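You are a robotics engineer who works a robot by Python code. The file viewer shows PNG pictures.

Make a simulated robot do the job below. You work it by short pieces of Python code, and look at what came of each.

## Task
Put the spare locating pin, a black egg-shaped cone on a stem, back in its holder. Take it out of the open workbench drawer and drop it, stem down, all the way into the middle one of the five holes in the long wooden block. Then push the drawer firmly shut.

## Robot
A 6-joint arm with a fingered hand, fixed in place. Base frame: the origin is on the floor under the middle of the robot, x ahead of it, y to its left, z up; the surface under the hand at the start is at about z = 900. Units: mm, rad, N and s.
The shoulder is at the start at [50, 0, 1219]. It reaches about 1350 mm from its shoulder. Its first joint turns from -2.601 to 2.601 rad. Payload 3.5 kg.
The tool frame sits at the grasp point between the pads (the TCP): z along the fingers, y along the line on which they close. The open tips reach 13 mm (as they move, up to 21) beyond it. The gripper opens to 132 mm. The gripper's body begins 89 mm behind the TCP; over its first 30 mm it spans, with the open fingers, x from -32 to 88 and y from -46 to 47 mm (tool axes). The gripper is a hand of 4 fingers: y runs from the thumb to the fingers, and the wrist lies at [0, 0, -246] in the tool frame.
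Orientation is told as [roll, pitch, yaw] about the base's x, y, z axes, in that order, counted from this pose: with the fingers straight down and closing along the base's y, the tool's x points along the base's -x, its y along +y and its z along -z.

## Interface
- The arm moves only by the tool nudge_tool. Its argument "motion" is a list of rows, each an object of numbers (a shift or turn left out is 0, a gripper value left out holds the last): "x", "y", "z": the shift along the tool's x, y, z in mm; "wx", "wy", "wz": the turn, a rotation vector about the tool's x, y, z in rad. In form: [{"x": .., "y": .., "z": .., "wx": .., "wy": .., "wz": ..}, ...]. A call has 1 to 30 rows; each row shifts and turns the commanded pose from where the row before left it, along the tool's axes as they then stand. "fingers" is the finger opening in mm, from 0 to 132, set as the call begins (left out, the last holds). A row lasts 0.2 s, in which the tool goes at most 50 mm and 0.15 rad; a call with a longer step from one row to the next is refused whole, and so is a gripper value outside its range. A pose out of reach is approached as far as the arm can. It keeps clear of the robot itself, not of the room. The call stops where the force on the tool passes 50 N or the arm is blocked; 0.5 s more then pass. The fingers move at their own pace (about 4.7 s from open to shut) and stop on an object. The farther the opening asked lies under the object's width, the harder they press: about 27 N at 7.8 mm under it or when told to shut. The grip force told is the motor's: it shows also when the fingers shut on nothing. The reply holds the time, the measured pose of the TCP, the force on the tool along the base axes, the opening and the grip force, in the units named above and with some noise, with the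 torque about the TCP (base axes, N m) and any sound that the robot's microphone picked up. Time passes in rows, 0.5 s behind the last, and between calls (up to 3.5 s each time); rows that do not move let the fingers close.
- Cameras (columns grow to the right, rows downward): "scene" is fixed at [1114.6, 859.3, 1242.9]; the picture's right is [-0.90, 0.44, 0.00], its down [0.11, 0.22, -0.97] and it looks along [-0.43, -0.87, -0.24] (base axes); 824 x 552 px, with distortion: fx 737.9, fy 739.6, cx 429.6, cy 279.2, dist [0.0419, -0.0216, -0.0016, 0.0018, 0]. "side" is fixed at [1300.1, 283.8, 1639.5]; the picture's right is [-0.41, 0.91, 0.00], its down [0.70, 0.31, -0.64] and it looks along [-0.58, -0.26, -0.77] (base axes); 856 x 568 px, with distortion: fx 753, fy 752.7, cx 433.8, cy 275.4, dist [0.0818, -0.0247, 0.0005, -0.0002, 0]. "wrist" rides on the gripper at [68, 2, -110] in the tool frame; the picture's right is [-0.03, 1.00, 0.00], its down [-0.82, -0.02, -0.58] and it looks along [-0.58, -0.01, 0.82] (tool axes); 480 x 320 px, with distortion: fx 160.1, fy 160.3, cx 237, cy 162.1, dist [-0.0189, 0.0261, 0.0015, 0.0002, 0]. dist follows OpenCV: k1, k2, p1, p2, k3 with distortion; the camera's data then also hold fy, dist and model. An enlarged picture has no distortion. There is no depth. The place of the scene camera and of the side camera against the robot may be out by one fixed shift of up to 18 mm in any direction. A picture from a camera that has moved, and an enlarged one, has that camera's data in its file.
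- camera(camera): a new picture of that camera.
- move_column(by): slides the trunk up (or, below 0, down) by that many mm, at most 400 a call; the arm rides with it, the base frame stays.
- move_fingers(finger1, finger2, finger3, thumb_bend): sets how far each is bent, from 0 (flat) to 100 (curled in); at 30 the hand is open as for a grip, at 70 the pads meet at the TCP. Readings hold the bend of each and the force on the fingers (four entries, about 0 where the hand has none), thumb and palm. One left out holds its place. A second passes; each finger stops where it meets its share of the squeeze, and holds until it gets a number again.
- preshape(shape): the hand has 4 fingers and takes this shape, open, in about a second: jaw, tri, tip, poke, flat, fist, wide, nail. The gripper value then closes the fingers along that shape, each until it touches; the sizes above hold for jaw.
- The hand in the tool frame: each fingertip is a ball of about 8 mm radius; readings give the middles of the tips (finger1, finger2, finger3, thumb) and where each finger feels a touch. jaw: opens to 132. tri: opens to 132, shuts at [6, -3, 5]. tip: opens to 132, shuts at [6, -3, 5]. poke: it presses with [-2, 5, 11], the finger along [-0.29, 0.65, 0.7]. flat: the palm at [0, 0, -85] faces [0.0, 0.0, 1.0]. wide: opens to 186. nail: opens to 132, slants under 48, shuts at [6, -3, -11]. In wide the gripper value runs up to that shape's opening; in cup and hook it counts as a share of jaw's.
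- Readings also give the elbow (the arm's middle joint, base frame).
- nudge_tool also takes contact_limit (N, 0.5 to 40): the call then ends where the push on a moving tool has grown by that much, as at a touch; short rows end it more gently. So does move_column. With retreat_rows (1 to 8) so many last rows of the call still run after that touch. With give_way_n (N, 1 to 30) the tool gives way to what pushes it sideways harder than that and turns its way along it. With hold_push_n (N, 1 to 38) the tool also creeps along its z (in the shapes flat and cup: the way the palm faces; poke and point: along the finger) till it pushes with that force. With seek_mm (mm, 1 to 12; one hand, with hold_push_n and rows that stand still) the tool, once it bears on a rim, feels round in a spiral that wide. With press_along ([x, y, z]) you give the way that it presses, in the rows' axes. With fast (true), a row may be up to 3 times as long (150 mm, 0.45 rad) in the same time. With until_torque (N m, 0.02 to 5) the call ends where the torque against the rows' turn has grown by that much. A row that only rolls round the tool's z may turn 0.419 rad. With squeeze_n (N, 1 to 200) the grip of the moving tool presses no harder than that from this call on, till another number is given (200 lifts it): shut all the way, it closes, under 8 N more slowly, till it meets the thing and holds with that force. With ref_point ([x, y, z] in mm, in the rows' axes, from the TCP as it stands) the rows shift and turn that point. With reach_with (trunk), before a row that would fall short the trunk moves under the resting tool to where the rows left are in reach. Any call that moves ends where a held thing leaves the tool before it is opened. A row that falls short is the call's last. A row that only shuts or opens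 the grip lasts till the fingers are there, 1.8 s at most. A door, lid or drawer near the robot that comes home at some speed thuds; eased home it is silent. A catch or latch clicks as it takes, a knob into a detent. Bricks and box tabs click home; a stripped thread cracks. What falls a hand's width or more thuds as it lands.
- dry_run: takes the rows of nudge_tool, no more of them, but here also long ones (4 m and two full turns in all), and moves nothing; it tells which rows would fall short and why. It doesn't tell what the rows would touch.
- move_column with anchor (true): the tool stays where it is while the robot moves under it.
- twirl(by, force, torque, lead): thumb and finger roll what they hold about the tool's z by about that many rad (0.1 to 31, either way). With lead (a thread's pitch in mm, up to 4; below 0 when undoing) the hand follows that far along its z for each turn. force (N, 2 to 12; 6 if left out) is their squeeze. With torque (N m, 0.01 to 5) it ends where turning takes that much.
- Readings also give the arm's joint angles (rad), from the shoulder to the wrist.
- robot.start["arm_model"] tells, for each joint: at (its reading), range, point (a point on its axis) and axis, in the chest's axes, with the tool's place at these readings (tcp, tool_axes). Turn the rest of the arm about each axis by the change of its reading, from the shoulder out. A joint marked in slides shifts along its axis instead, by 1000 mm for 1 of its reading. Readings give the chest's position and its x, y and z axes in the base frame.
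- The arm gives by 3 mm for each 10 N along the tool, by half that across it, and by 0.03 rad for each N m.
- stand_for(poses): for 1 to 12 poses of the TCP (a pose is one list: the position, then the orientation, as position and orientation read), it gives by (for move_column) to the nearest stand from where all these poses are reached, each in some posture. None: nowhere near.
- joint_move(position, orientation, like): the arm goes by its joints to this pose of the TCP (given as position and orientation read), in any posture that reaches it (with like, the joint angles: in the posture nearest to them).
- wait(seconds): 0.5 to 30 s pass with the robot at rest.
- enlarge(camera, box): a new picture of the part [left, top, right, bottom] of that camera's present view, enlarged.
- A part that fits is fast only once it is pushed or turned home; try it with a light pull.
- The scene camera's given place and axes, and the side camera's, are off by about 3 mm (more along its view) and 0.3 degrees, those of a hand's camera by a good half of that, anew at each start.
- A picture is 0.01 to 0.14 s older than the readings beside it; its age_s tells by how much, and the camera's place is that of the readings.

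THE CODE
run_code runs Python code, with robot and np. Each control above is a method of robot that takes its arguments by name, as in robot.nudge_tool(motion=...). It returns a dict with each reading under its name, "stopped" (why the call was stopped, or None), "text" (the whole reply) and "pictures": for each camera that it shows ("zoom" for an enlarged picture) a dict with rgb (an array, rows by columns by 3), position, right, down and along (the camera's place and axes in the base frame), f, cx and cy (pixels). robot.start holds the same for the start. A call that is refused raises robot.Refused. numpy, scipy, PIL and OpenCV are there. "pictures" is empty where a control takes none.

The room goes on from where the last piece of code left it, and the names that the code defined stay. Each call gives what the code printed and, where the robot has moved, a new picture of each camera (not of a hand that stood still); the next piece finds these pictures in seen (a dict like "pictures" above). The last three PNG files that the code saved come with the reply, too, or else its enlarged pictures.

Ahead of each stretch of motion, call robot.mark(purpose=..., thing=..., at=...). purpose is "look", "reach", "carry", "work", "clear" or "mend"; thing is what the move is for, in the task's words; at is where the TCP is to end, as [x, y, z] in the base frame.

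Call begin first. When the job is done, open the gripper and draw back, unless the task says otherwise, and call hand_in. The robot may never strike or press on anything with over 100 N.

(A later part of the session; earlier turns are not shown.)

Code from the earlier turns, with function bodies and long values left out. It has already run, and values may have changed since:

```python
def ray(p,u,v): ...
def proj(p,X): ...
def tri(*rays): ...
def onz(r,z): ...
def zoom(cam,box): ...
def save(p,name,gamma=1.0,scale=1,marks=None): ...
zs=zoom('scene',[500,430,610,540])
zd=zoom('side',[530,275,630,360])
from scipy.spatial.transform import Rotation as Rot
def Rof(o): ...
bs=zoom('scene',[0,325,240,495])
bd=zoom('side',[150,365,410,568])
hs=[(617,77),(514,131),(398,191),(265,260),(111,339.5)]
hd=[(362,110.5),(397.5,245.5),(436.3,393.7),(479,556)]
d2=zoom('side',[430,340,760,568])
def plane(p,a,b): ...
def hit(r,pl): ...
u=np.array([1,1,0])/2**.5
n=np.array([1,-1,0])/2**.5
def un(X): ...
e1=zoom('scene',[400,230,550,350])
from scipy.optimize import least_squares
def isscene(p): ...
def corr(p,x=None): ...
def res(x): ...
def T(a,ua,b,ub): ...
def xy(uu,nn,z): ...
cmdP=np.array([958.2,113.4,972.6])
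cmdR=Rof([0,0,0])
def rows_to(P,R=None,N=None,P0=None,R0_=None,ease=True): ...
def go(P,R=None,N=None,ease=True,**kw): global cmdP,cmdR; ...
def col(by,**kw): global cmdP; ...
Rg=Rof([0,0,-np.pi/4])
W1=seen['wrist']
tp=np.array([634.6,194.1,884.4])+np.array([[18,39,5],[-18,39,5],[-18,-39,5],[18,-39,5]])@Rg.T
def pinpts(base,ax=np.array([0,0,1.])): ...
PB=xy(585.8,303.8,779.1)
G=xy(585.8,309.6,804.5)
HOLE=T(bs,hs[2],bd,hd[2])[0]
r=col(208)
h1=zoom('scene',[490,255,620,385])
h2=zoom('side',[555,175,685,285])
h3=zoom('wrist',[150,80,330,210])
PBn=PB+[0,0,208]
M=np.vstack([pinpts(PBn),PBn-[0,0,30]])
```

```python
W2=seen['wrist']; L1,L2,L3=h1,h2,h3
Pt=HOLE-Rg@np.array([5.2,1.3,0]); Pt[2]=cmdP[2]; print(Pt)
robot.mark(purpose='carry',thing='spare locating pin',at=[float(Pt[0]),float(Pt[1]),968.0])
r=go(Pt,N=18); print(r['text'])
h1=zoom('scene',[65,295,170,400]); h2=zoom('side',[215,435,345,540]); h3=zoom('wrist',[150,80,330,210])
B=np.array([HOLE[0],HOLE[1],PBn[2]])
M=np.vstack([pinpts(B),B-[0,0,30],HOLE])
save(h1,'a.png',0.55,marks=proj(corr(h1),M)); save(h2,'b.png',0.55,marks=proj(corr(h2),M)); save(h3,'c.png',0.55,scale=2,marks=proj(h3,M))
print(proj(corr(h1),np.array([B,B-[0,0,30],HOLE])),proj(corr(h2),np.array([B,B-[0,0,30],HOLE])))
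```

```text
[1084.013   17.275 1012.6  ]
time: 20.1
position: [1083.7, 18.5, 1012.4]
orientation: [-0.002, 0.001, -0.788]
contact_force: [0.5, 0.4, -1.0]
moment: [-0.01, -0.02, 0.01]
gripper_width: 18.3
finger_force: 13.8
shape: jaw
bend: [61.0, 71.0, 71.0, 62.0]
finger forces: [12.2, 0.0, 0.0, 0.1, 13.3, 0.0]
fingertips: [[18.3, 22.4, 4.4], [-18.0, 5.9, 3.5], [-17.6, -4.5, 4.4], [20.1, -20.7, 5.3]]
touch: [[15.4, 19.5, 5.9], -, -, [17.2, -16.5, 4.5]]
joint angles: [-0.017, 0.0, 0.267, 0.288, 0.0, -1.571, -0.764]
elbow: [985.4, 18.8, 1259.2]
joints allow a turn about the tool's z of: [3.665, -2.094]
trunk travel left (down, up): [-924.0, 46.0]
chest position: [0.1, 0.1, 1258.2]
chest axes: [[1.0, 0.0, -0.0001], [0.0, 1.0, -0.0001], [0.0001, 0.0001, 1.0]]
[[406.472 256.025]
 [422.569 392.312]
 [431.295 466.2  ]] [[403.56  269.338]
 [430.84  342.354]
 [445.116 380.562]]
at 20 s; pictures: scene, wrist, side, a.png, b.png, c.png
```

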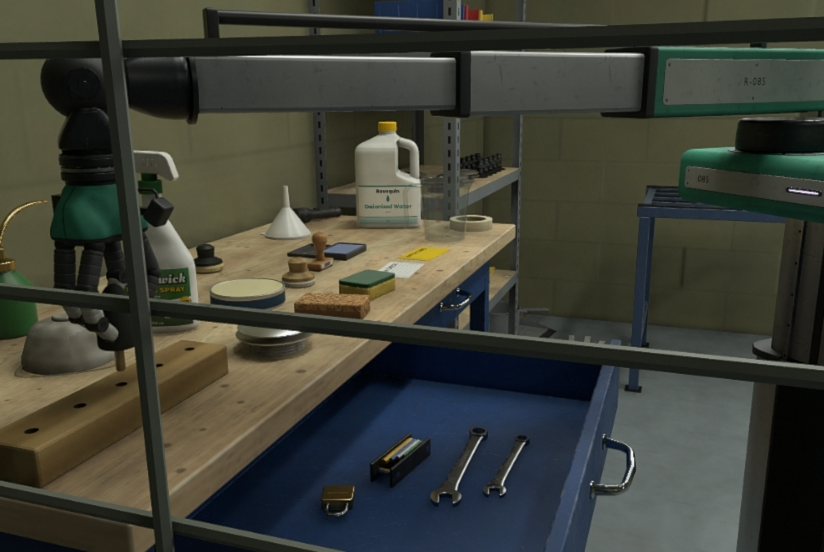

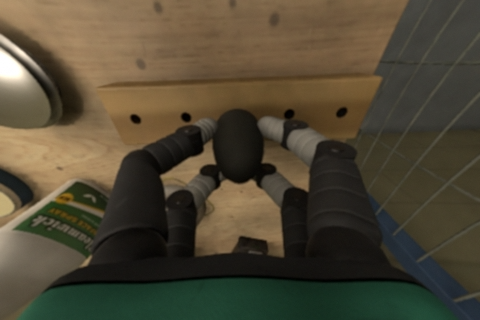

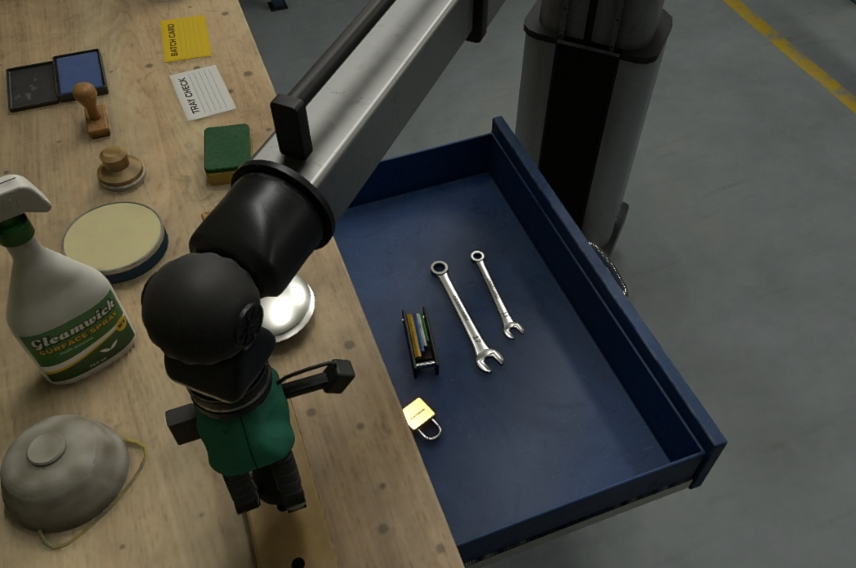

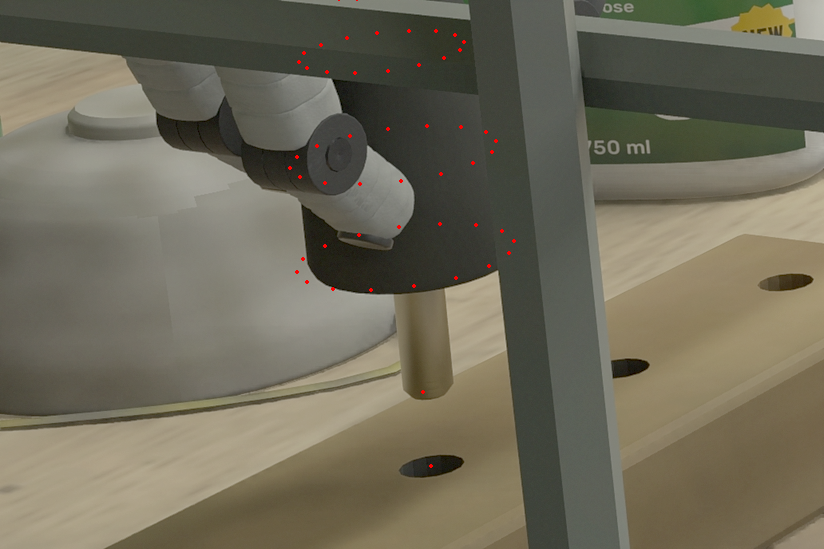

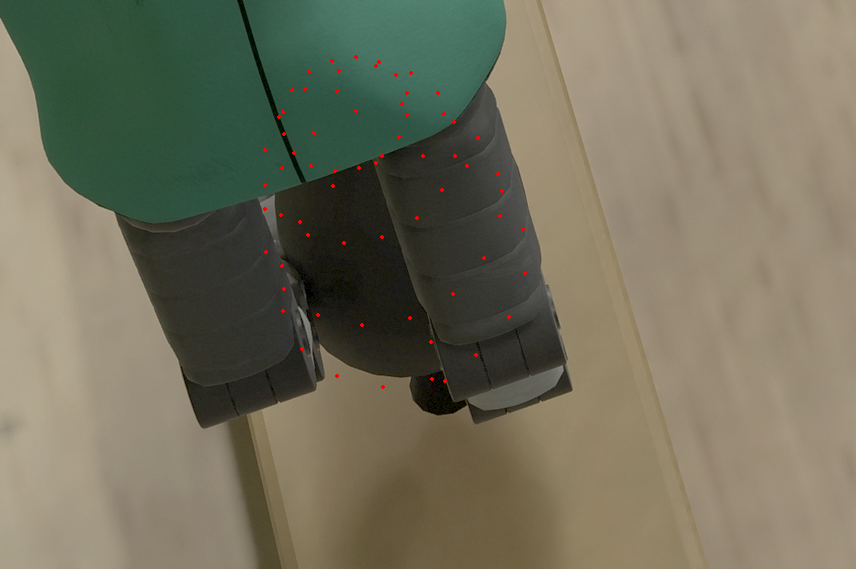

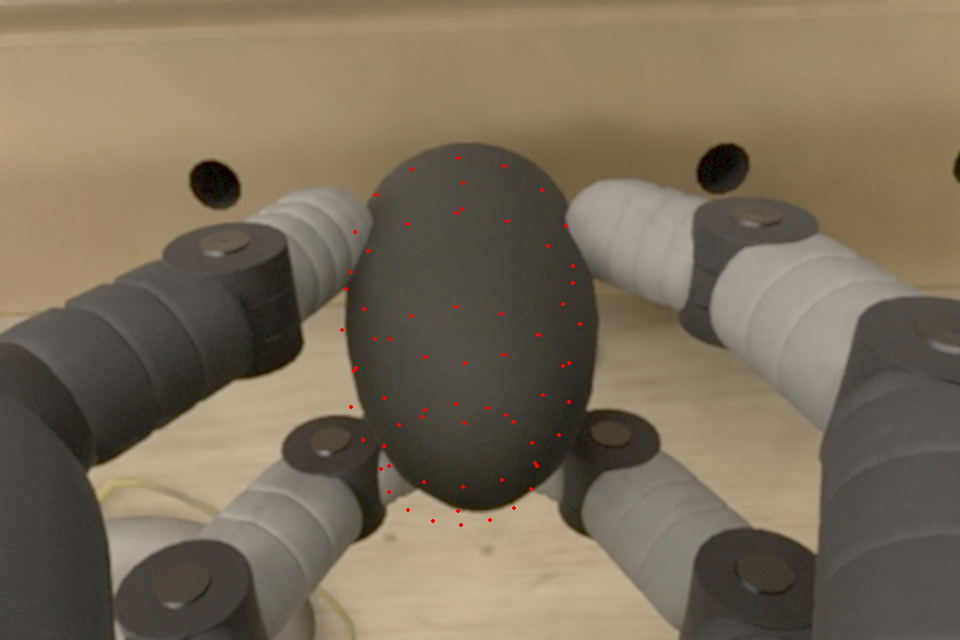

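```python
from scipy import ndimage as ndi
from scipy.spatial import ConvexHull
wz=zoom('wrist',[120,60,360,220])
g=wz['rgb'].astype(float).mean(2)
lab,nl=ndi.label(g<45)
hw=[]
for k in (-2,-1,1,2):
    pu=proj(wz,HOLE+u*59.7*k); l=lab[int(pu[1]),int(pu[0])]
    m=lab==l; c=ndi.center_of_mass(m); X=onz(ray(wz,c[1],c[0]),940.6); hw.append(X); print(k,l,m.sum(),un(X))
HW=np.mean(hw,0); print('wrist hole',un(HW),'fixed',un(HOLE))
def silh(p,base,ax,prof):
    ax=ax/np.linalg.norm(ax); a=np.cross(ax,[1,0,0]);a/=np.linalg.norm(a);b=np.cross(ax,a)
    t=np.linspace(0,2*np.pi,90,endpoint=False); ring=np.outer(np.cos(t),a)+np.outer(np.sin(t),b)
    P=np.vstack([base+ax*h+rr*ring for h,rr in prof]); return ConvexHull(proj(p,P))
def sd(hull,pts): return (pts@hull.equations[:,:2].T+hull.equations[:,2]).max(1)
def egg(R=20.8,Hh=66.): 
    t=np.linspace(0,np.pi/2,25); return list(zip(Hh*np.sin(t),R*np.cos(t)))
def edges(p,pts,cen,w=6):
    g=ndi.gaussian_filter((p['rgb'].astype(float)/255)**0.55,(1,1,0)); out=[]
    for q in pts:
        q=np.array(q,float); d=q-np.array(cen(q) if callable(cen) else cen); d/=np.linalg.norm(d)
        s=np.arange(-w,w+.01,.25); P=q+np.outer(s,d)
        v=np.stack([ndi.map_coordinates(g[...,c],[P[:,1],P[:,0]],order=3) for c in range(3)],1)
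        out.append(P[np.argmax(np.linalg.norm(np.gradient(v,axis=0),axis=1))])
    return np.array(out)
Ew=edges(h3,np.array([(470,143),(430,151),(400,170),(378,197),(510,150),(540,172),(560,198),(596,300),(598,330),(595,365),(588,398),(347,320),(348,350),(354,385),(425,494),(450,506),(478,510),(505,505),(525,493),(382,452),(572,440)])/2,(236,163),3)
Es=edges(h1,[(303,215),(305,240),(308,265),(322,283),(350,291),(380,294),(460,285),(485,276)],(410,230))
Est=edges(h1,[(395,302),(396,315),(398,330),(399,345),(400,358),(403,384),(445,297),(446,312),(448,330),(449,345),(451,358),(452,378)],lambda q:(424,q[1]),4)
Ed=edges(h2,[(277,205),(278,225),(281,245),(330,351),(350,364),(375,373),(400,377)],(405,250))
save(h3,'c.png',0.55,scale=2,marks=Ew); save(h1,'a.png',0.55,marks=np.vstack([Es,Est])); save(h2,'b.png',0.55,marks=Ed)
dW=HW-HOLE
def rs(x):
    base=x[:3]; ax=np.array([x[3]/100,x[4]/100,1]); pr=egg(x[5],x[6])
    r=list(sd(silh(h3,base+dW+x[8:11],ax,pr),Ew)/0.7)+list(sd(silh(corr(h1),base,ax,pr),Es)/1.5)+list(sd(silh(corr(h2),base,ax,pr),Ed)/1.5)+list(sd(silh(corr(h1),base,ax,[(-40,x[7]),(10,x[7])]),Est)/0.7)
    return np.array(r+[(x[5]-20.8)/.5,(x[6]-66)/1]+list(x[8:11]/np.array([.6,.6,1.5])))
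so=least_squares(rs,np.r_[B,0,0,20.8,66,5,0,0,0],jac='3-point'); x=so.x
ax=np.array([x[3]/100,x[4]/100,1]); print(x,np.sqrt((so.fun**2).mean()))
print('base off',un(x[:3]-HOLE),'tip off',un(x[:3]-30*ax-HOLE),'tilt',un(ax))
print(np.sqrt(np.diag(np.linalg.inv(so.jac.T@so.jac))))
```

```text
-2 20 311 [661.711 747.971 940.6  ]
-1 14 333 [721.433 747.629 940.6  ]
1 2 38907 [724.512 814.893 940.6  ]
2 1 372 [899.903 746.952 940.6  ]
wrist hole [751.89  764.361 940.6  ] fixed [780.029 749.097 940.602]
[1079.44    26.376  991.033   -2.46     9.26    22.567   72.115    4.917
   12.342   24.634  -10.653] 7.158565445049928
base off [ 1.902 -4.469 50.431] tip off [ 0.46  -1.983 20.431] tilt [ 0.048 -0.083  1.   ]
[0.075 0.214 0.189 0.321 0.472 0.105 0.662 0.039 0.276 0.334 0.741]
at 20 s; pictures: c.png, a.png, b.png
```

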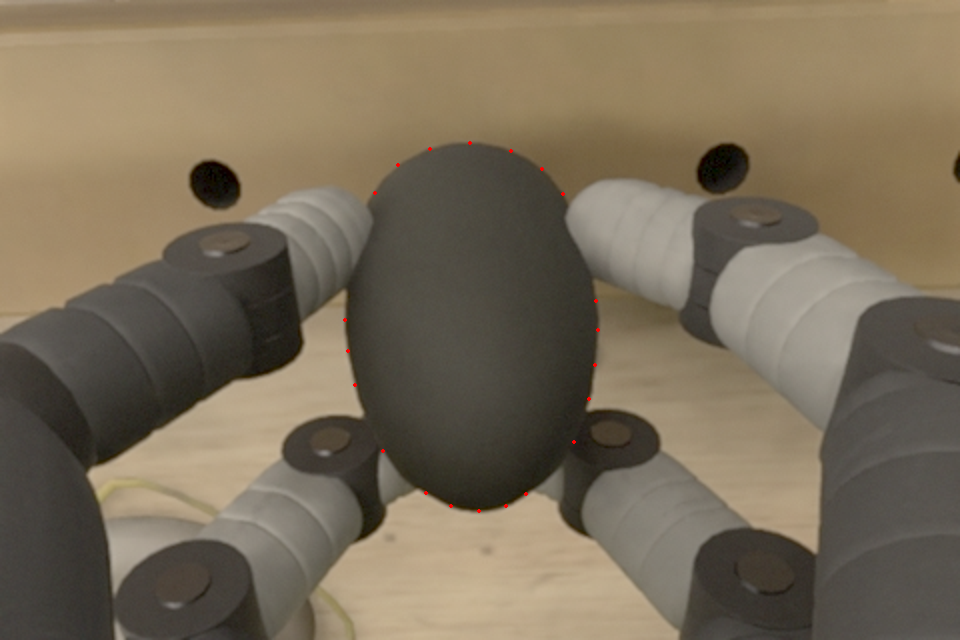

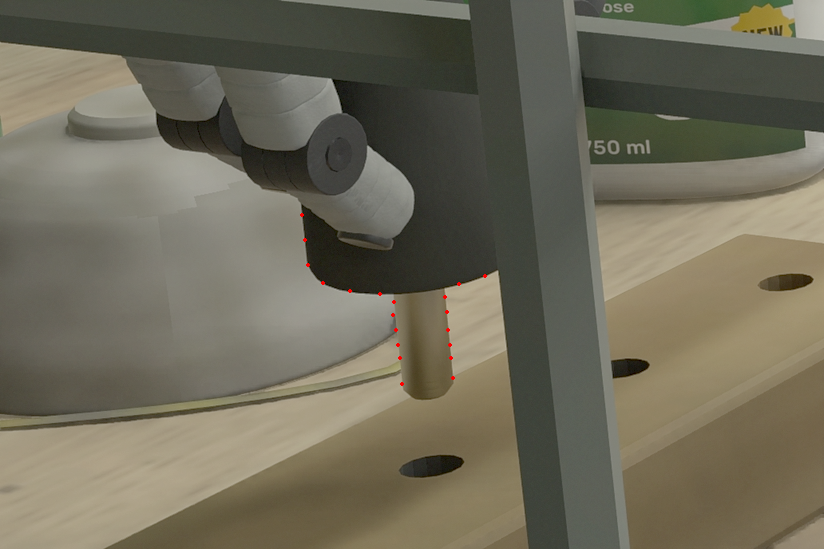

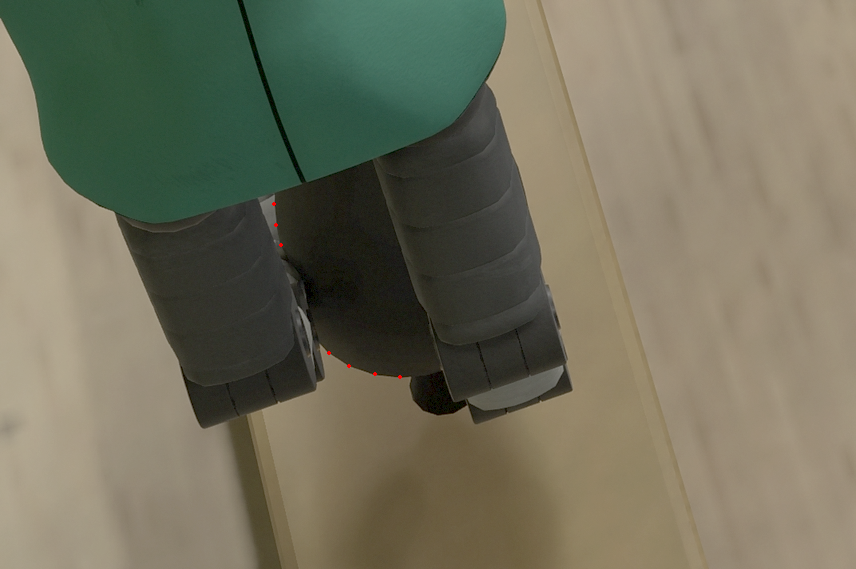

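```python
hw[2]=onz(ray(h3,723/2-.25,168/2-.25),940.6); print(un(hw[2]),un(onz(ray(h3,215.3/2-.25,185/2-.25),940.6)))
# pose noise differs between the two enlarged pictures: use h3's own pair
HW=(hw[2]+onz(ray(h3,215.3/2-.25,185/2-.25),940.6))/2; dW=HW-HOLE; print(un(dW))
E0s=edges(zs,[(400,64),(378,71),(358,92),(340,125),(328,160),(317,205),(311,250),(309,290),(310,322),(325,346),(350,361),(420,371),(420,68),(440,89),(455,116),(467,148),(475,185)],(395,230))
E0d=edges(zd,[(435,94),(400,102),(370,125),(345,158),(322,200),(307,245),(299,295),(305,328),(328,358),(415,383),(445,376),(475,354),(490,322),(500,275),(505,230),(503,180),(492,140),(465,106)],(405,250))
def egg2(R,Hh,e,ch):
    t=np.linspace(0,np.pi/2,25); h=Hh*np.sin(t); rr=R*np.abs(np.cos(t))**e
    return [(0,R-ch)]+[(ch+a*(Hh-ch)/Hh,b) for a,b in zip(h,rr)]
def r0(x):
    pr=egg2(*x[3:7]); z=np.array([0,0,1.])
    return np.r_[sd(silh(corr(zs),x[:3],z,pr),E0s),sd(silh(corr(zd),x[:3]+x[7]*np.array([0.5,-0.5,-0.5]),z,pr),E0d)]
s0=least_squares(r0,np.r_[PB,20.8,66,1,0.5,0],jac='3-point'); print(s0.x,un(s0.x[:3]),np.sqrt((s0.fun**2).mean()))
PR=egg2(*s0.x[3:7])
def rs(x):
    base=x[:3]; ax=np.array([x[3]/100,x[4]/100,1]); pr=PR
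    r=list(sd(silh(h3,base+dW+x[6:9],ax,pr),Ew)/0.7)+list(sd(silh(corr(h1),base,ax,pr),Es)/1.5)+list(sd(silh(corr(h2),base,ax,pr),Ed)/1.5)+list(sd(silh(corr(h1),base,ax,[(-40,x[5]),(10,x[5])]),Est)/0.7)
    return np.array(r+list(x[6:9]/np.array([.6,.6,1.5])))
so=least_squares(rs,np.r_[B,0,0,5,0,0,0],jac='3-point'); x=so.x
ax=np.array([x[3]/100,x[4]/100,1]); print(x,np.sqrt((so.fun**2).mean()))
print('base off',un(x[:3]-HOLE),'tip off',un(x[:3]-30*ax-HOLE),'tilt',un(ax))
print(np.sqrt(np.diag(np.linalg.inv(so.jac.T@so.jac))))
```

```text
[840.716 747.253 940.6  ] [721.591 747.897 940.6  ]
[ 1.125 -1.523 -0.002]
[629.053 198.6   775.614  20.766  69.251   0.838   3.353  -0.847] [585.239 304.376 775.614] 1.0103710458400443
[1079.62    22.472  985.539   -1.873    5.757    4.93     0.748    0.019
   -0.615] 0.8925105133309975
base off [-0.732 -1.58  44.937] tip off [-1.556  0.038 14.937] tilt [ 0.027 -0.054  1.   ]
[0.052 0.215 0.173 0.265 0.445 0.039 0.156 0.231 0.346]
at 20 s; pictures: none, as the robot has not moved
```

```python
EL1=edges(L1,[(343,285),(342,305),(350,326),(380,340),(450,345),(480,338),(495,322),(498,295),(499,265),(380,122),(392,100),(372,138)],(422,230),5)
EL2=edges(L2,[(252,265),(275,285),(335,301),(365,296),(390,280),(432,170),(436,135),(436,100),(430,68),(262,130),(280,100),(298,73)],(345,180),5)
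EL2s=edges(L2,[(280,297),(278,305),(276,313),(322,308),(320,315),(317,324)],lambda q:(299,q[1]+(299-q[0])*0.3),4)
save(L1,'a.png',0.55,marks=EL1); save(L2,'b.png',0.55,marks=np.vstack([EL2,EL2s]))
dL=np.array([633.8,195.3,1012.6])-np.array([1083.9,17.6,1012.6])
def rs2(x):
    base=x[:3]; ax=np.array([x[3]/100,x[4]/100,1])
    return np.r_[rs(x[:9]),sd(silh(corr(L1),base+dL+x[9:12],ax,PR),EL1)/1.2,sd(silh(corr(L2),base+dL+x[12:15],ax,PR),EL2)/1.2,sd(silh(corr(L2),base+dL+x[12:15],ax,[(-40,x[5]),(10,x[5])]),EL2s)/1.,x[9:15]/1.5]
so=least_squares(rs2,np.r_[x[:9],np.zeros(6)],jac='3-point',loss='soft_l1'); x=so.x
ax=np.array([x[3]/100,x[4]/100,1]); print(x,np.sqrt((so.fun**2).mean()))
print('base off',un(x[:3]-HOLE),'tip off',un(x[:3]-28*ax-HOLE),'tilt',un(ax))
print(np.sqrt(np.diag(np.linalg.inv(so.jac.T@so.jac))))
print(proj(corr(h1),np.array([x[:3]-k*ax for k in (26,28,30)])))
```

```text
[1079.621   22.645  985.518   -1.82     4.714    4.923    0.953    0.015
   -1.032    1.152   -1.668   -1.116    2.34    -1.097   -0.384] 0.9464076015724575
base off [-0.609 -1.703 44.916] tip off [-1.182 -0.409 16.916] tilt [ 0.02  -0.046  1.   ]
[0.062 0.249 0.206 0.318 0.276 0.042 0.192 0.289 0.374 1.243 1.734 0.741
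 1.333 0.291 1.329]
[[427.107 379.791]
 [427.944 388.675]
 [428.779 397.547]]
at 20 s; pictures: a.png, b.png
```

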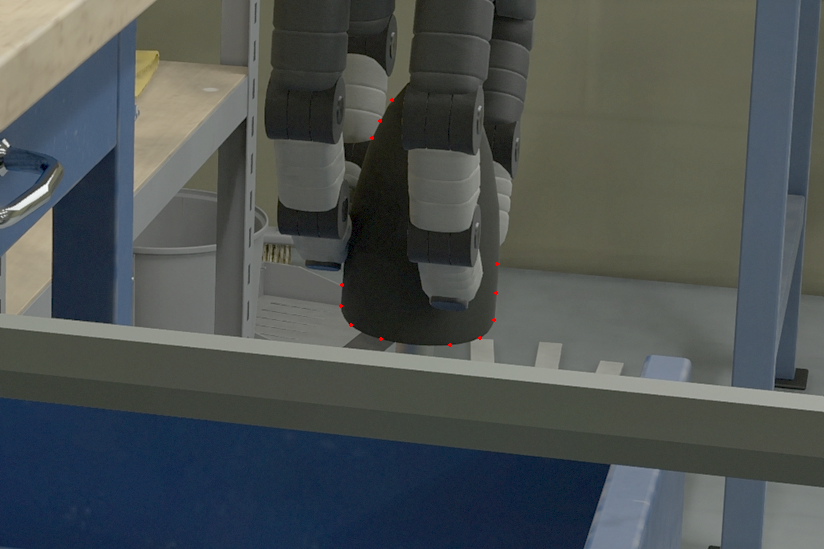

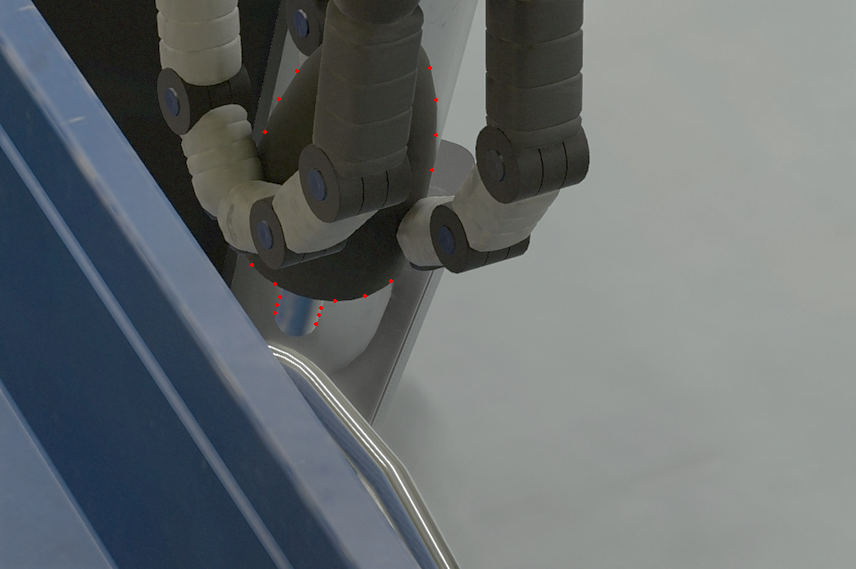

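```python
a_=ax/np.linalg.norm(ax); rv=np.cross(a_,[0,0,1.]); Rc=Rot.from_rotvec(rv).as_matrix()
tip=x[:3]-29*a_
off=Rc@(tip-cmdP); Pn=HOLE-off; Pn[2]=cmdP[2]; print(Pn-cmdP,rv,off)
robot.mark(purpose='carry',thing='spare locating pin',at=[float(Pn[0]),float(Pn[1]),968.5])
r=go(Pn,Rc@cmdR,N=3); print(r['position'],r['orientation'],r['stopped'])
h1=zoom('scene',[65,295,170,400]); h2=zoom('side',[215,435,345,540])
B=np.array([HOLE[0],HOLE[1],985.5])
def outline(p,B): 
    h=silh(p,B,np.array([0,0,1.]),PR); return h.points[h.vertices][::3]
save(h1,'a.png',0.55,marks=np.vstack([outline(corr(h1),B),proj(corr(h1),np.array([B-[s*5,0,k] for k in (10,20,28,45) for s in (-1,1)]))])); save(h2,'b.png',0.55,marks=outline(corr(h2),B))
```

```text
[ 2.124 -2.039  0.   ] [ 0.047  0.018 -0.   ] [ -4.882   6.635 -55.715]
[1087.2, 15.1, 1012.8] [0.02, 0.039, -0.79] None
at 21 s; pictures: scene, wrist, side, a.png, b.png
```

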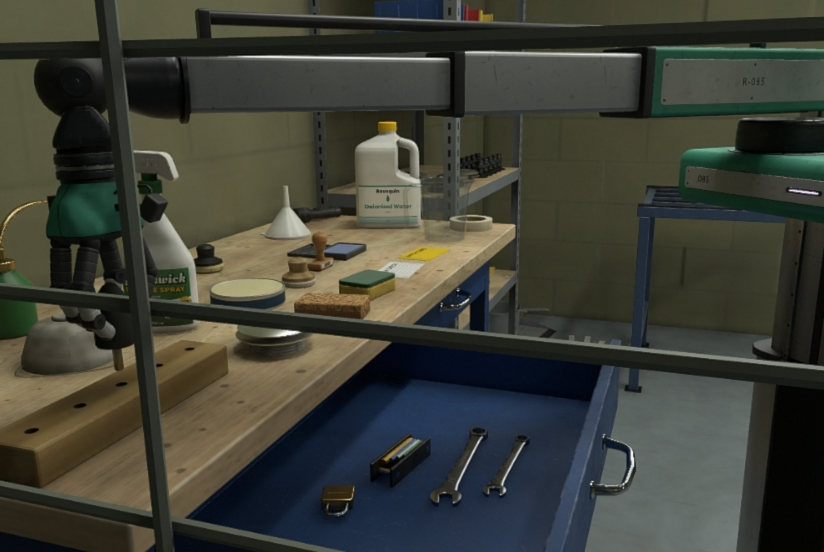

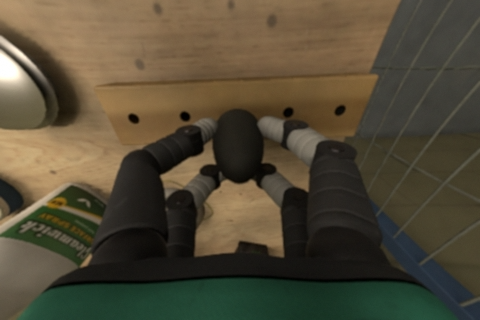

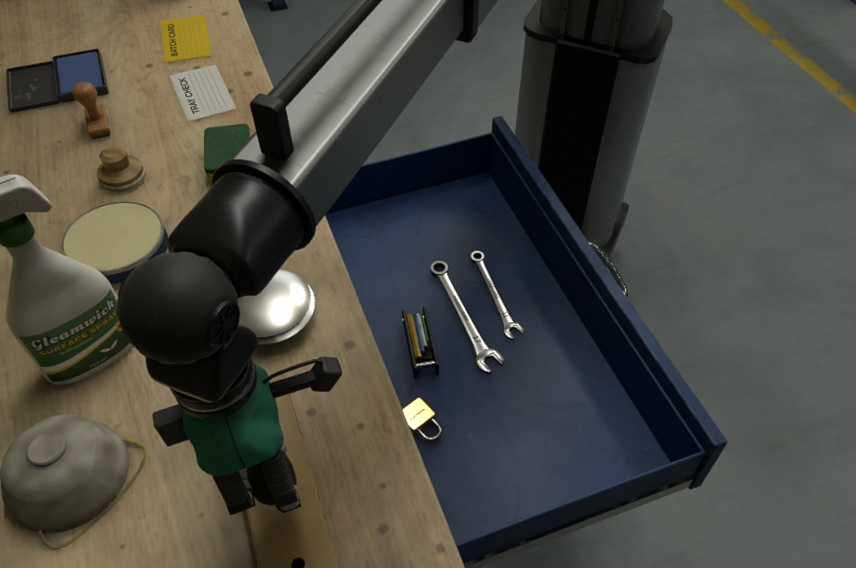

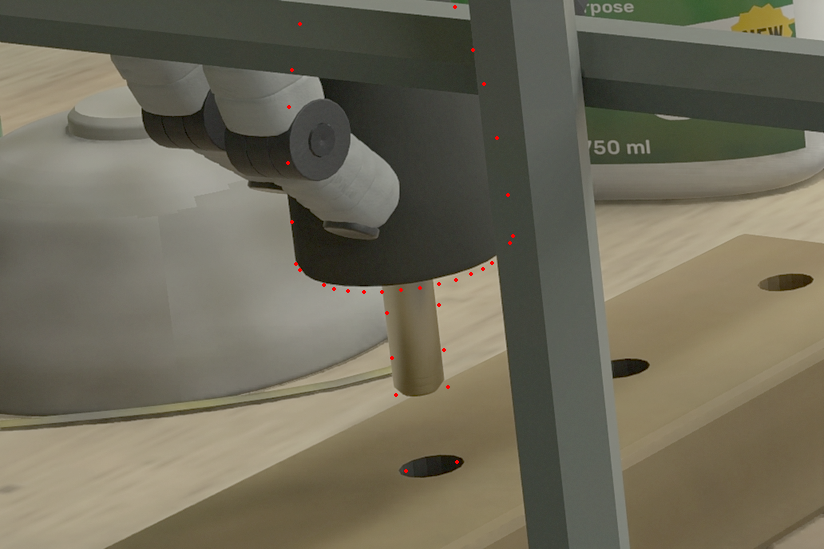

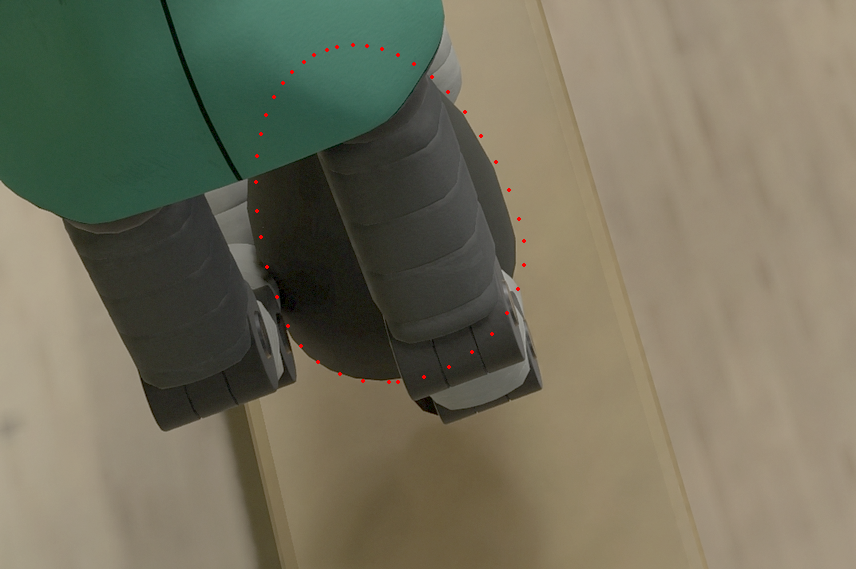

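```python
def look(zb):
    global h1,h2
    rr=robot.enlarge(camera='scene',box=[65,295,170,400]); h1=rr['pictures']['zoom']; print(rr.get('position'),rr.get('orientation'),rr.get('time'))
    h2=zoom('side',[215,435,345,540]); B=np.array([HOLE[0],HOLE[1],zb])
    save(h1,'a.png',0.55,marks=np.vstack([outline(corr(h1),B),proj(corr(h1),np.array([B-[s*5,0,k] for k in (10,20,28,zb-940.6) for s in (-1,1)]))])); save(h2,'b.png',0.55,marks=outline(corr(h2),B))
look(986.3)
```

```text
None None None
at 21 s; pictures: a.png, b.png
```

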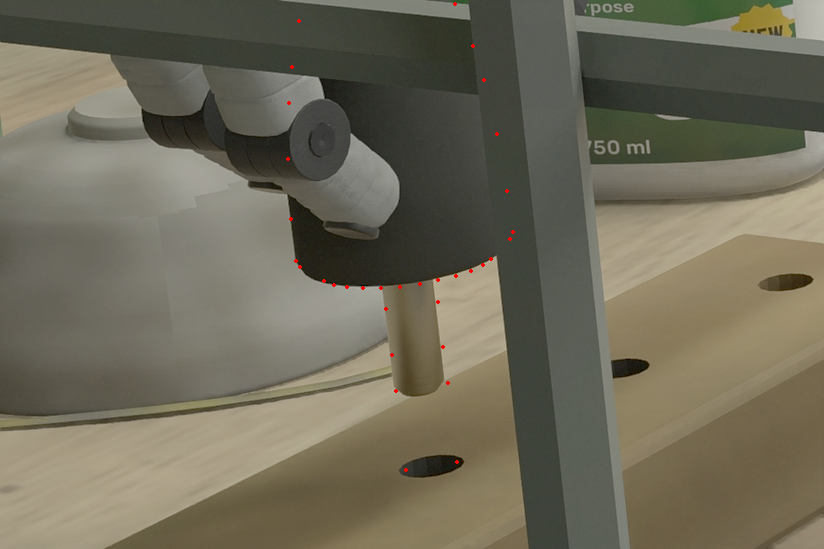

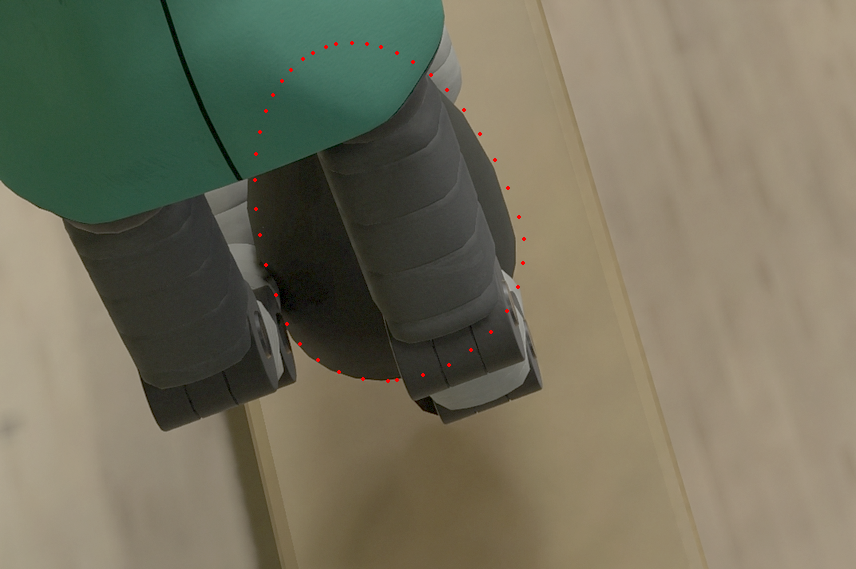

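```python
r=col(-13); print(r['position'],r['orientation'],r['contact_force'],r['stopped'])
look(973.3)
```

```text
[1085.8, 14.6, 999.5] [0.02, 0.039, -0.79] [0.9, 0.8, -0.9] None
None None None
at 22 s; pictures: scene, wrist, side, a.png, b.png
```

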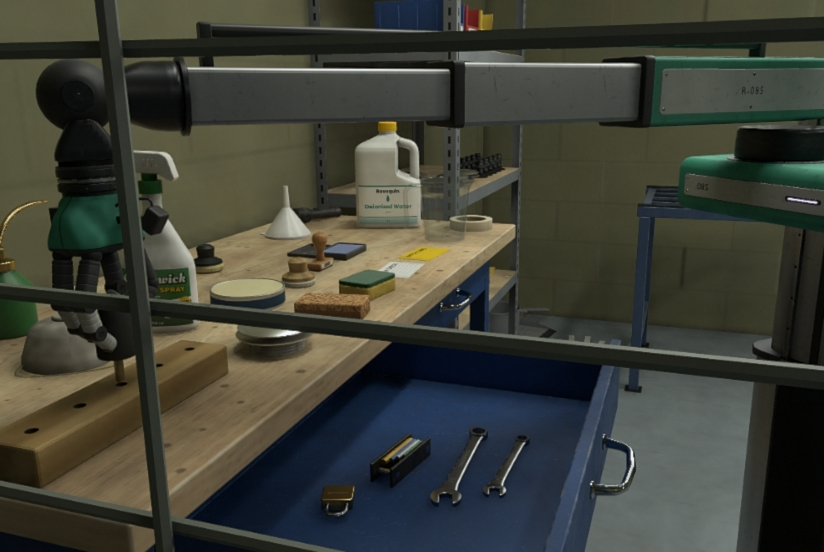

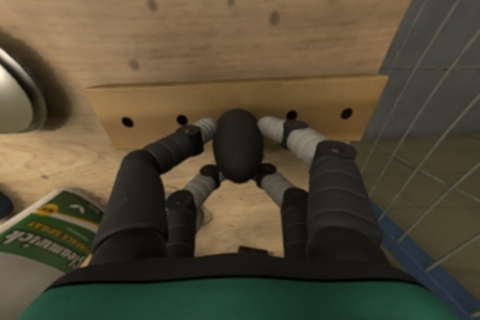

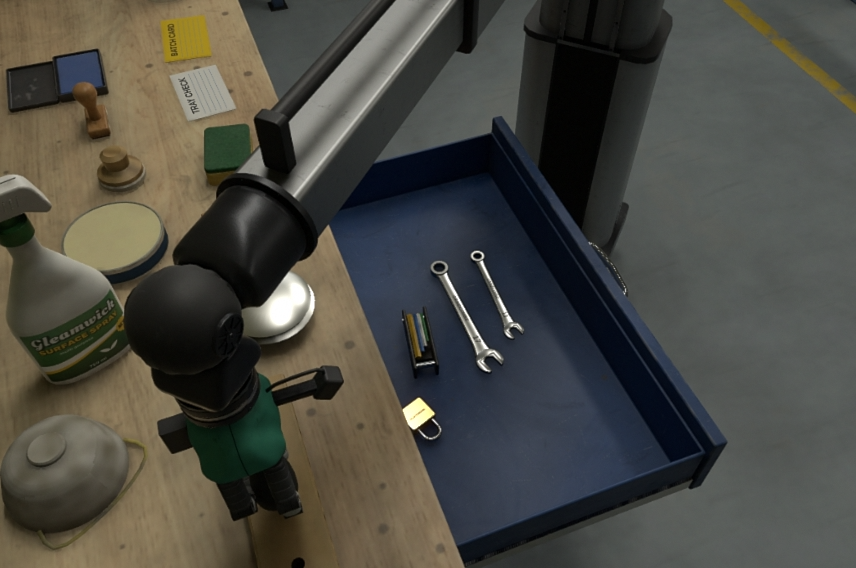

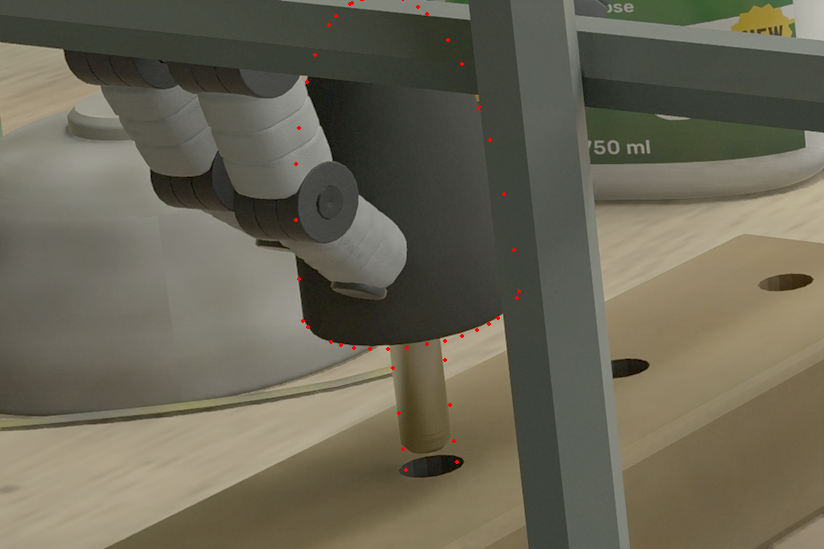

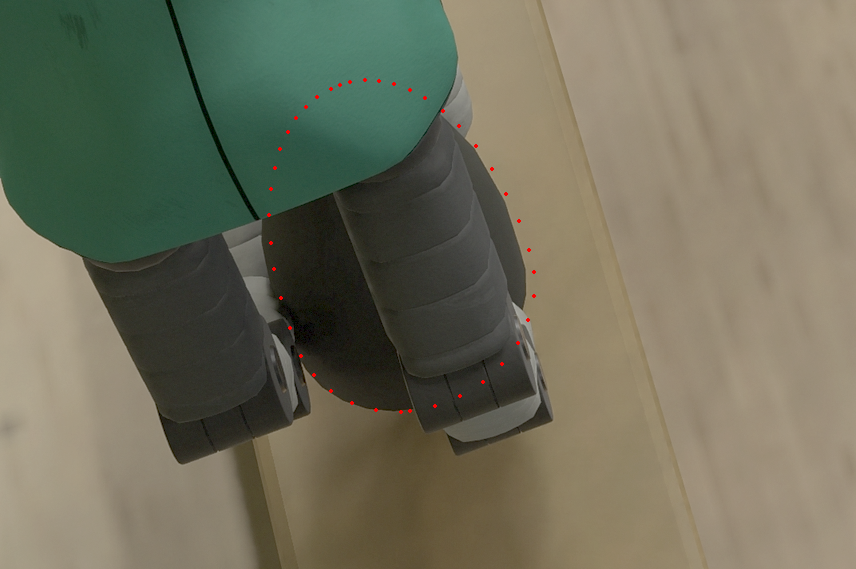

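```python
r=go(cmdP+[-0.8,1.1,0],N=1); print(r['position'],r['orientation'],r['contact_force'],r['stopped'])
look(973.5)
```

```text
[1086.6, 16.2, 1000.4] [0.02, 0.039, -0.79] [0.1, 0.4, -1.0] None
None None None
at 23 s; pictures: scene, wrist, side, a.png, b.png
```

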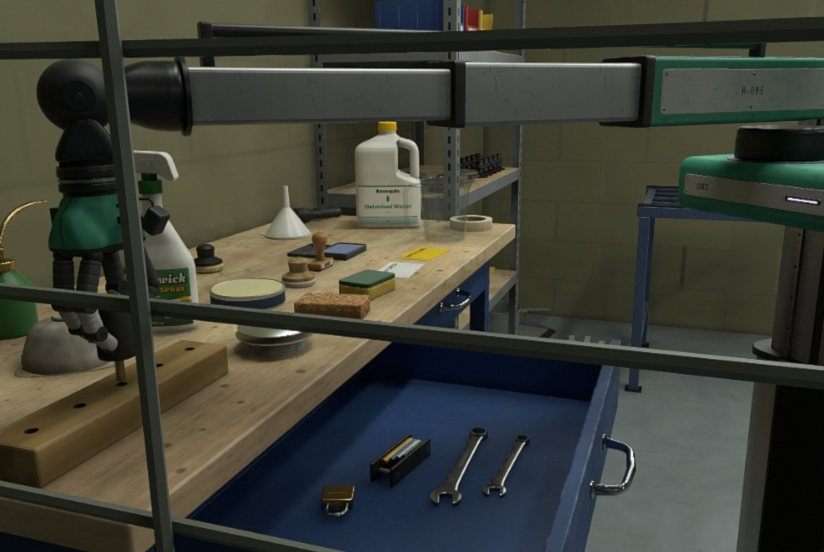

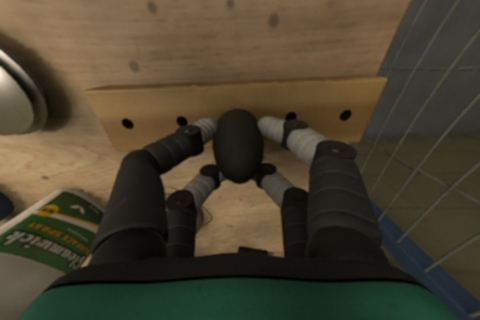

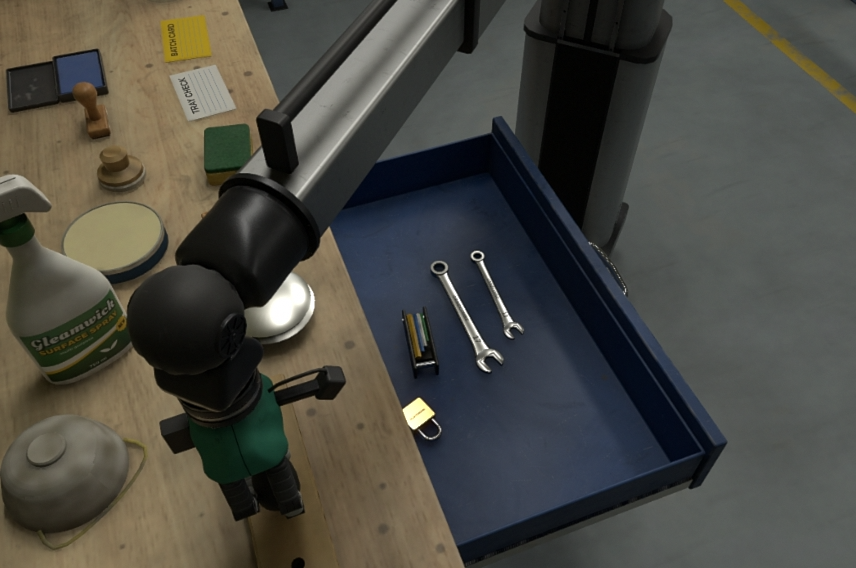

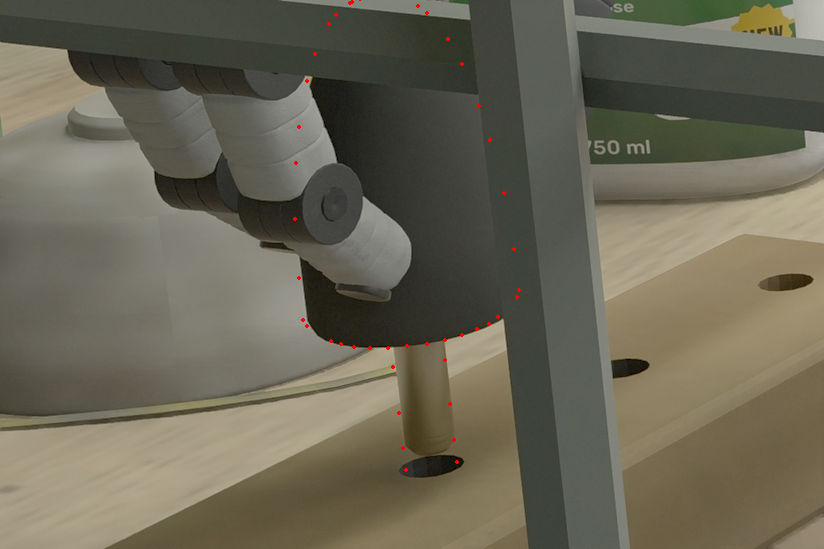

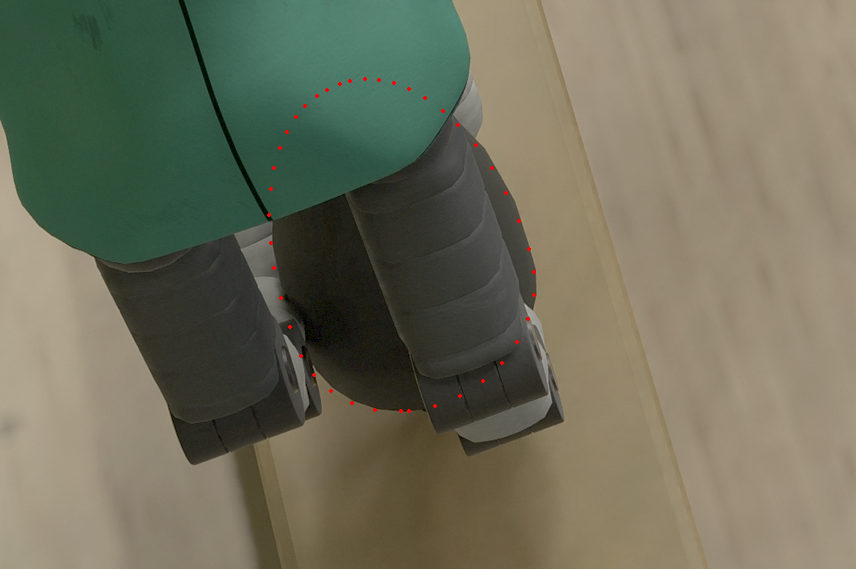

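```python
r=col(-32.5,contact_limit=4); print(r['text'])
h1=zoom('scene',[65,310,170,415]); save(h1,'a.png',0.55)
```

```text
time: 25.6
position: [1087.4, 16.1, 967.7]
orientation: [0.02, 0.039, -0.79]
contact_force: [0.6, 0.0, -0.6]
moment: [-0.01, 0.0, -0.03]
gripper_width: 18.3
finger_force: 13.6
shape: jaw
bend: [61.0, 71.0, 71.0, 62.0]
finger forces: [12.3, 0.0, 0.0, 0.0, 13.1, 0.1]
fingertips: [[18.3, 22.4, 4.4], [-18.0, 5.9, 3.5], [-17.6, -4.5, 4.4], [20.1, -20.7, 5.3]]
touch: [[15.6, 19.2, 4.0], -, -, [16.4, -16.3, 5.2]]
joint angles: [-0.005, 0.0, 0.269, 0.29, 0.042, -1.585, -0.777]
elbow: [987.9, 3.1, 1215.1]
trunk travel left (down, up): [-878.0, 92.0]
chest position: [0.6, 0.4, 1214.3]
chest axes: [[1.0, 0.0, -0.0001], [0.0, 1.0, 0.0], [0.0001, 0.0, 1.0]]
at 26 s; pictures: scene, wrist, side, a.png
```

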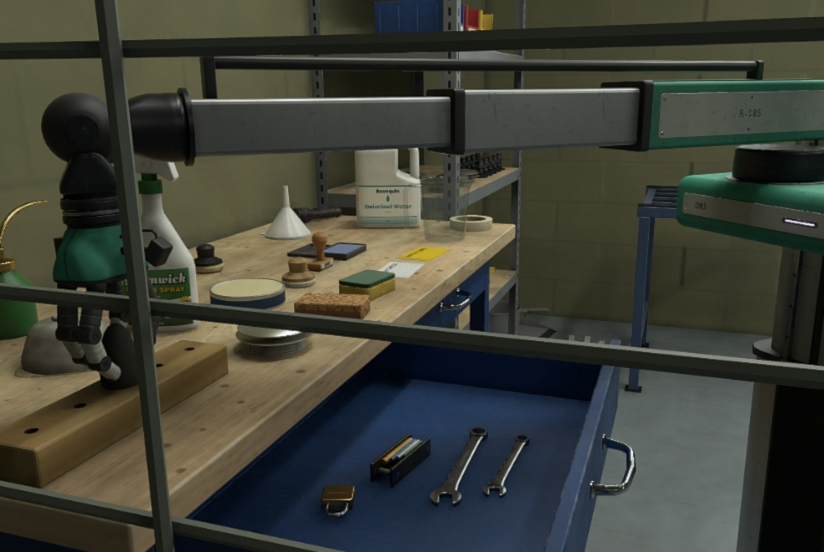

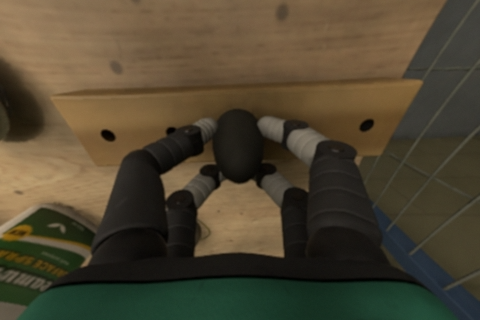

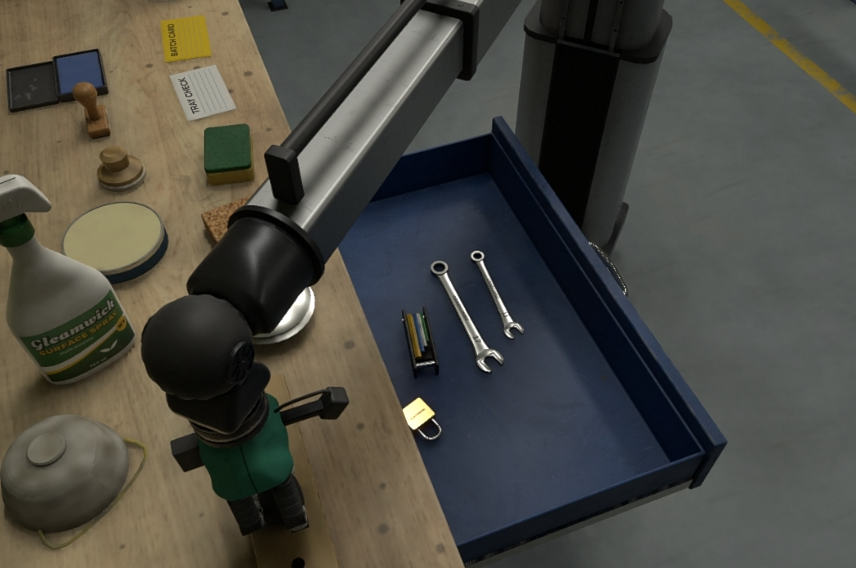

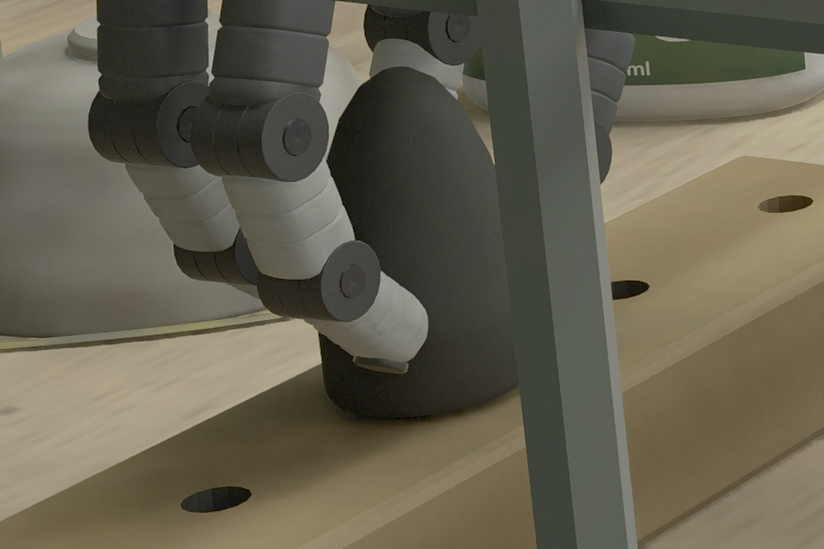

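```python
for a,b in [((657,58),(120,66)),((596,297),(241,61))]:
    print('mount',un(hit(ray(corr(zs),*a),(n*256.7,n))), un(tri(ray(corr(zs),*a),ray(W1,*b))[0]))
print('outer top',[un(onz(ray(corr(p),*uv),856)) for p,uv in [(d2,(756,254)),(d2,(584,0)),(seen['side'],(501,117))]])
for zz in (790,800,810,820):
    print(zz,[un(onz(ray(corr(e1),*uv),zz)) for uv in [(254,353),(334,284)]],[un(onz(ray(corr(zs),*uv),zz)) for uv in [(654,58),(594,297)]])
th=np.radians(60)
Rp=Rg@Rot.from_rotvec([0,-th,0]).as_matrix(); print(Rp[:,2],Rp[:,0])
def rows_path(poses,P0,Ra):
    rows=[]
    for P,R in poses:
        d=Ra.T@(P-P0); w=Rot.from_matrix(Ra.T@R).as_rotvec()
        rows.append(dict(zip(('x','y','z','wx','wy','wz'),map(float,np.r_[d,w])))); P0,Ra=P,R
    return rows
P1=cmdP-n*70
Wr0=P1-246*cmdR[:,2]
Wr1=xy(690,205,0)-246*Rp[:,2]; Wr1[2]=Wr0[2]
rvv=Rot.from_matrix(cmdR.T@Rp).as_rotvec()
N=22; ss=np.linspace(0,1,N+1)[1:]; ss=ss*ss*(3-2*ss)
poses=[]
for s in ss:
    R=cmdR@Rot.from_rotvec(rvv*s).as_matrix(); poses.append((Wr0+(Wr1-Wr0)*s+246*R[:,2],R))
rowsA=rows_to(P1,N=4); rowsB=rows_path(poses,P1,cmdR)
print(poses[-1][0],un(poses[-1][0]),max(np.linalg.norm([q['x'],q['y'],q['z']]) for q in rowsB))
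rowsC=rows_to(poses[-1][0]+n*430,N=2,P0=poses[-1][0],R0_=Rp)
print(robot.dry_run(motion=rowsA+rowsB+rowsC)['text'])
```

```text
mount [454.33 256.7  792.7 ] [465.275 255.621 798.072]
mount [588.542 256.7   795.527] [592.171 255.253 797.577]
outer top [array([846.303, 258.904, 856.   ]), array([694.632, 257.611, 856.   ]), array([215.118, 259.573, 856.   ])]
790 [array([-91.114, 664.578, 790.   ]), array([-222.333,  663.981,  790.   ])] [array([449.075, 257.913, 790.   ]), array([578.976, 258.07 , 790.   ])]
800 [array([-59.016, 654.09 , 800.   ]), array([-187.39 ,  653.506,  800.   ])] [array([469.461, 256.242, 800.   ]), array([596.546, 256.396, 800.   ])]
810 [array([-26.918, 643.603, 810.   ]), array([-152.448,  643.031,  810.   ])] [array([489.847, 254.571, 810.   ]), array([614.116, 254.721, 810.   ])]
820 [array([  5.18 , 633.115, 820.   ]), array([-117.505,  632.556,  820.   ])] [array([510.233, 252.9  , 820.   ]), array([631.685, 253.047, 820.   ])]
[ 0.612 -0.612 -0.5  ] [-0.354  0.354 -0.866]
[ 632.861  342.947 1089.787] [ 690.     205.    1089.787] 34.55782385559844
every row is in reach
fingertips at the last pose, as now bent (base frame): [[950.0, 58.0, 1072.0], [950.0, 34.0, 1104.0], [943.0, 27.0, 1104.0], [919.0, 28.0, 1072.0]]
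at 26 s; pictures: scene, wrist, side
```

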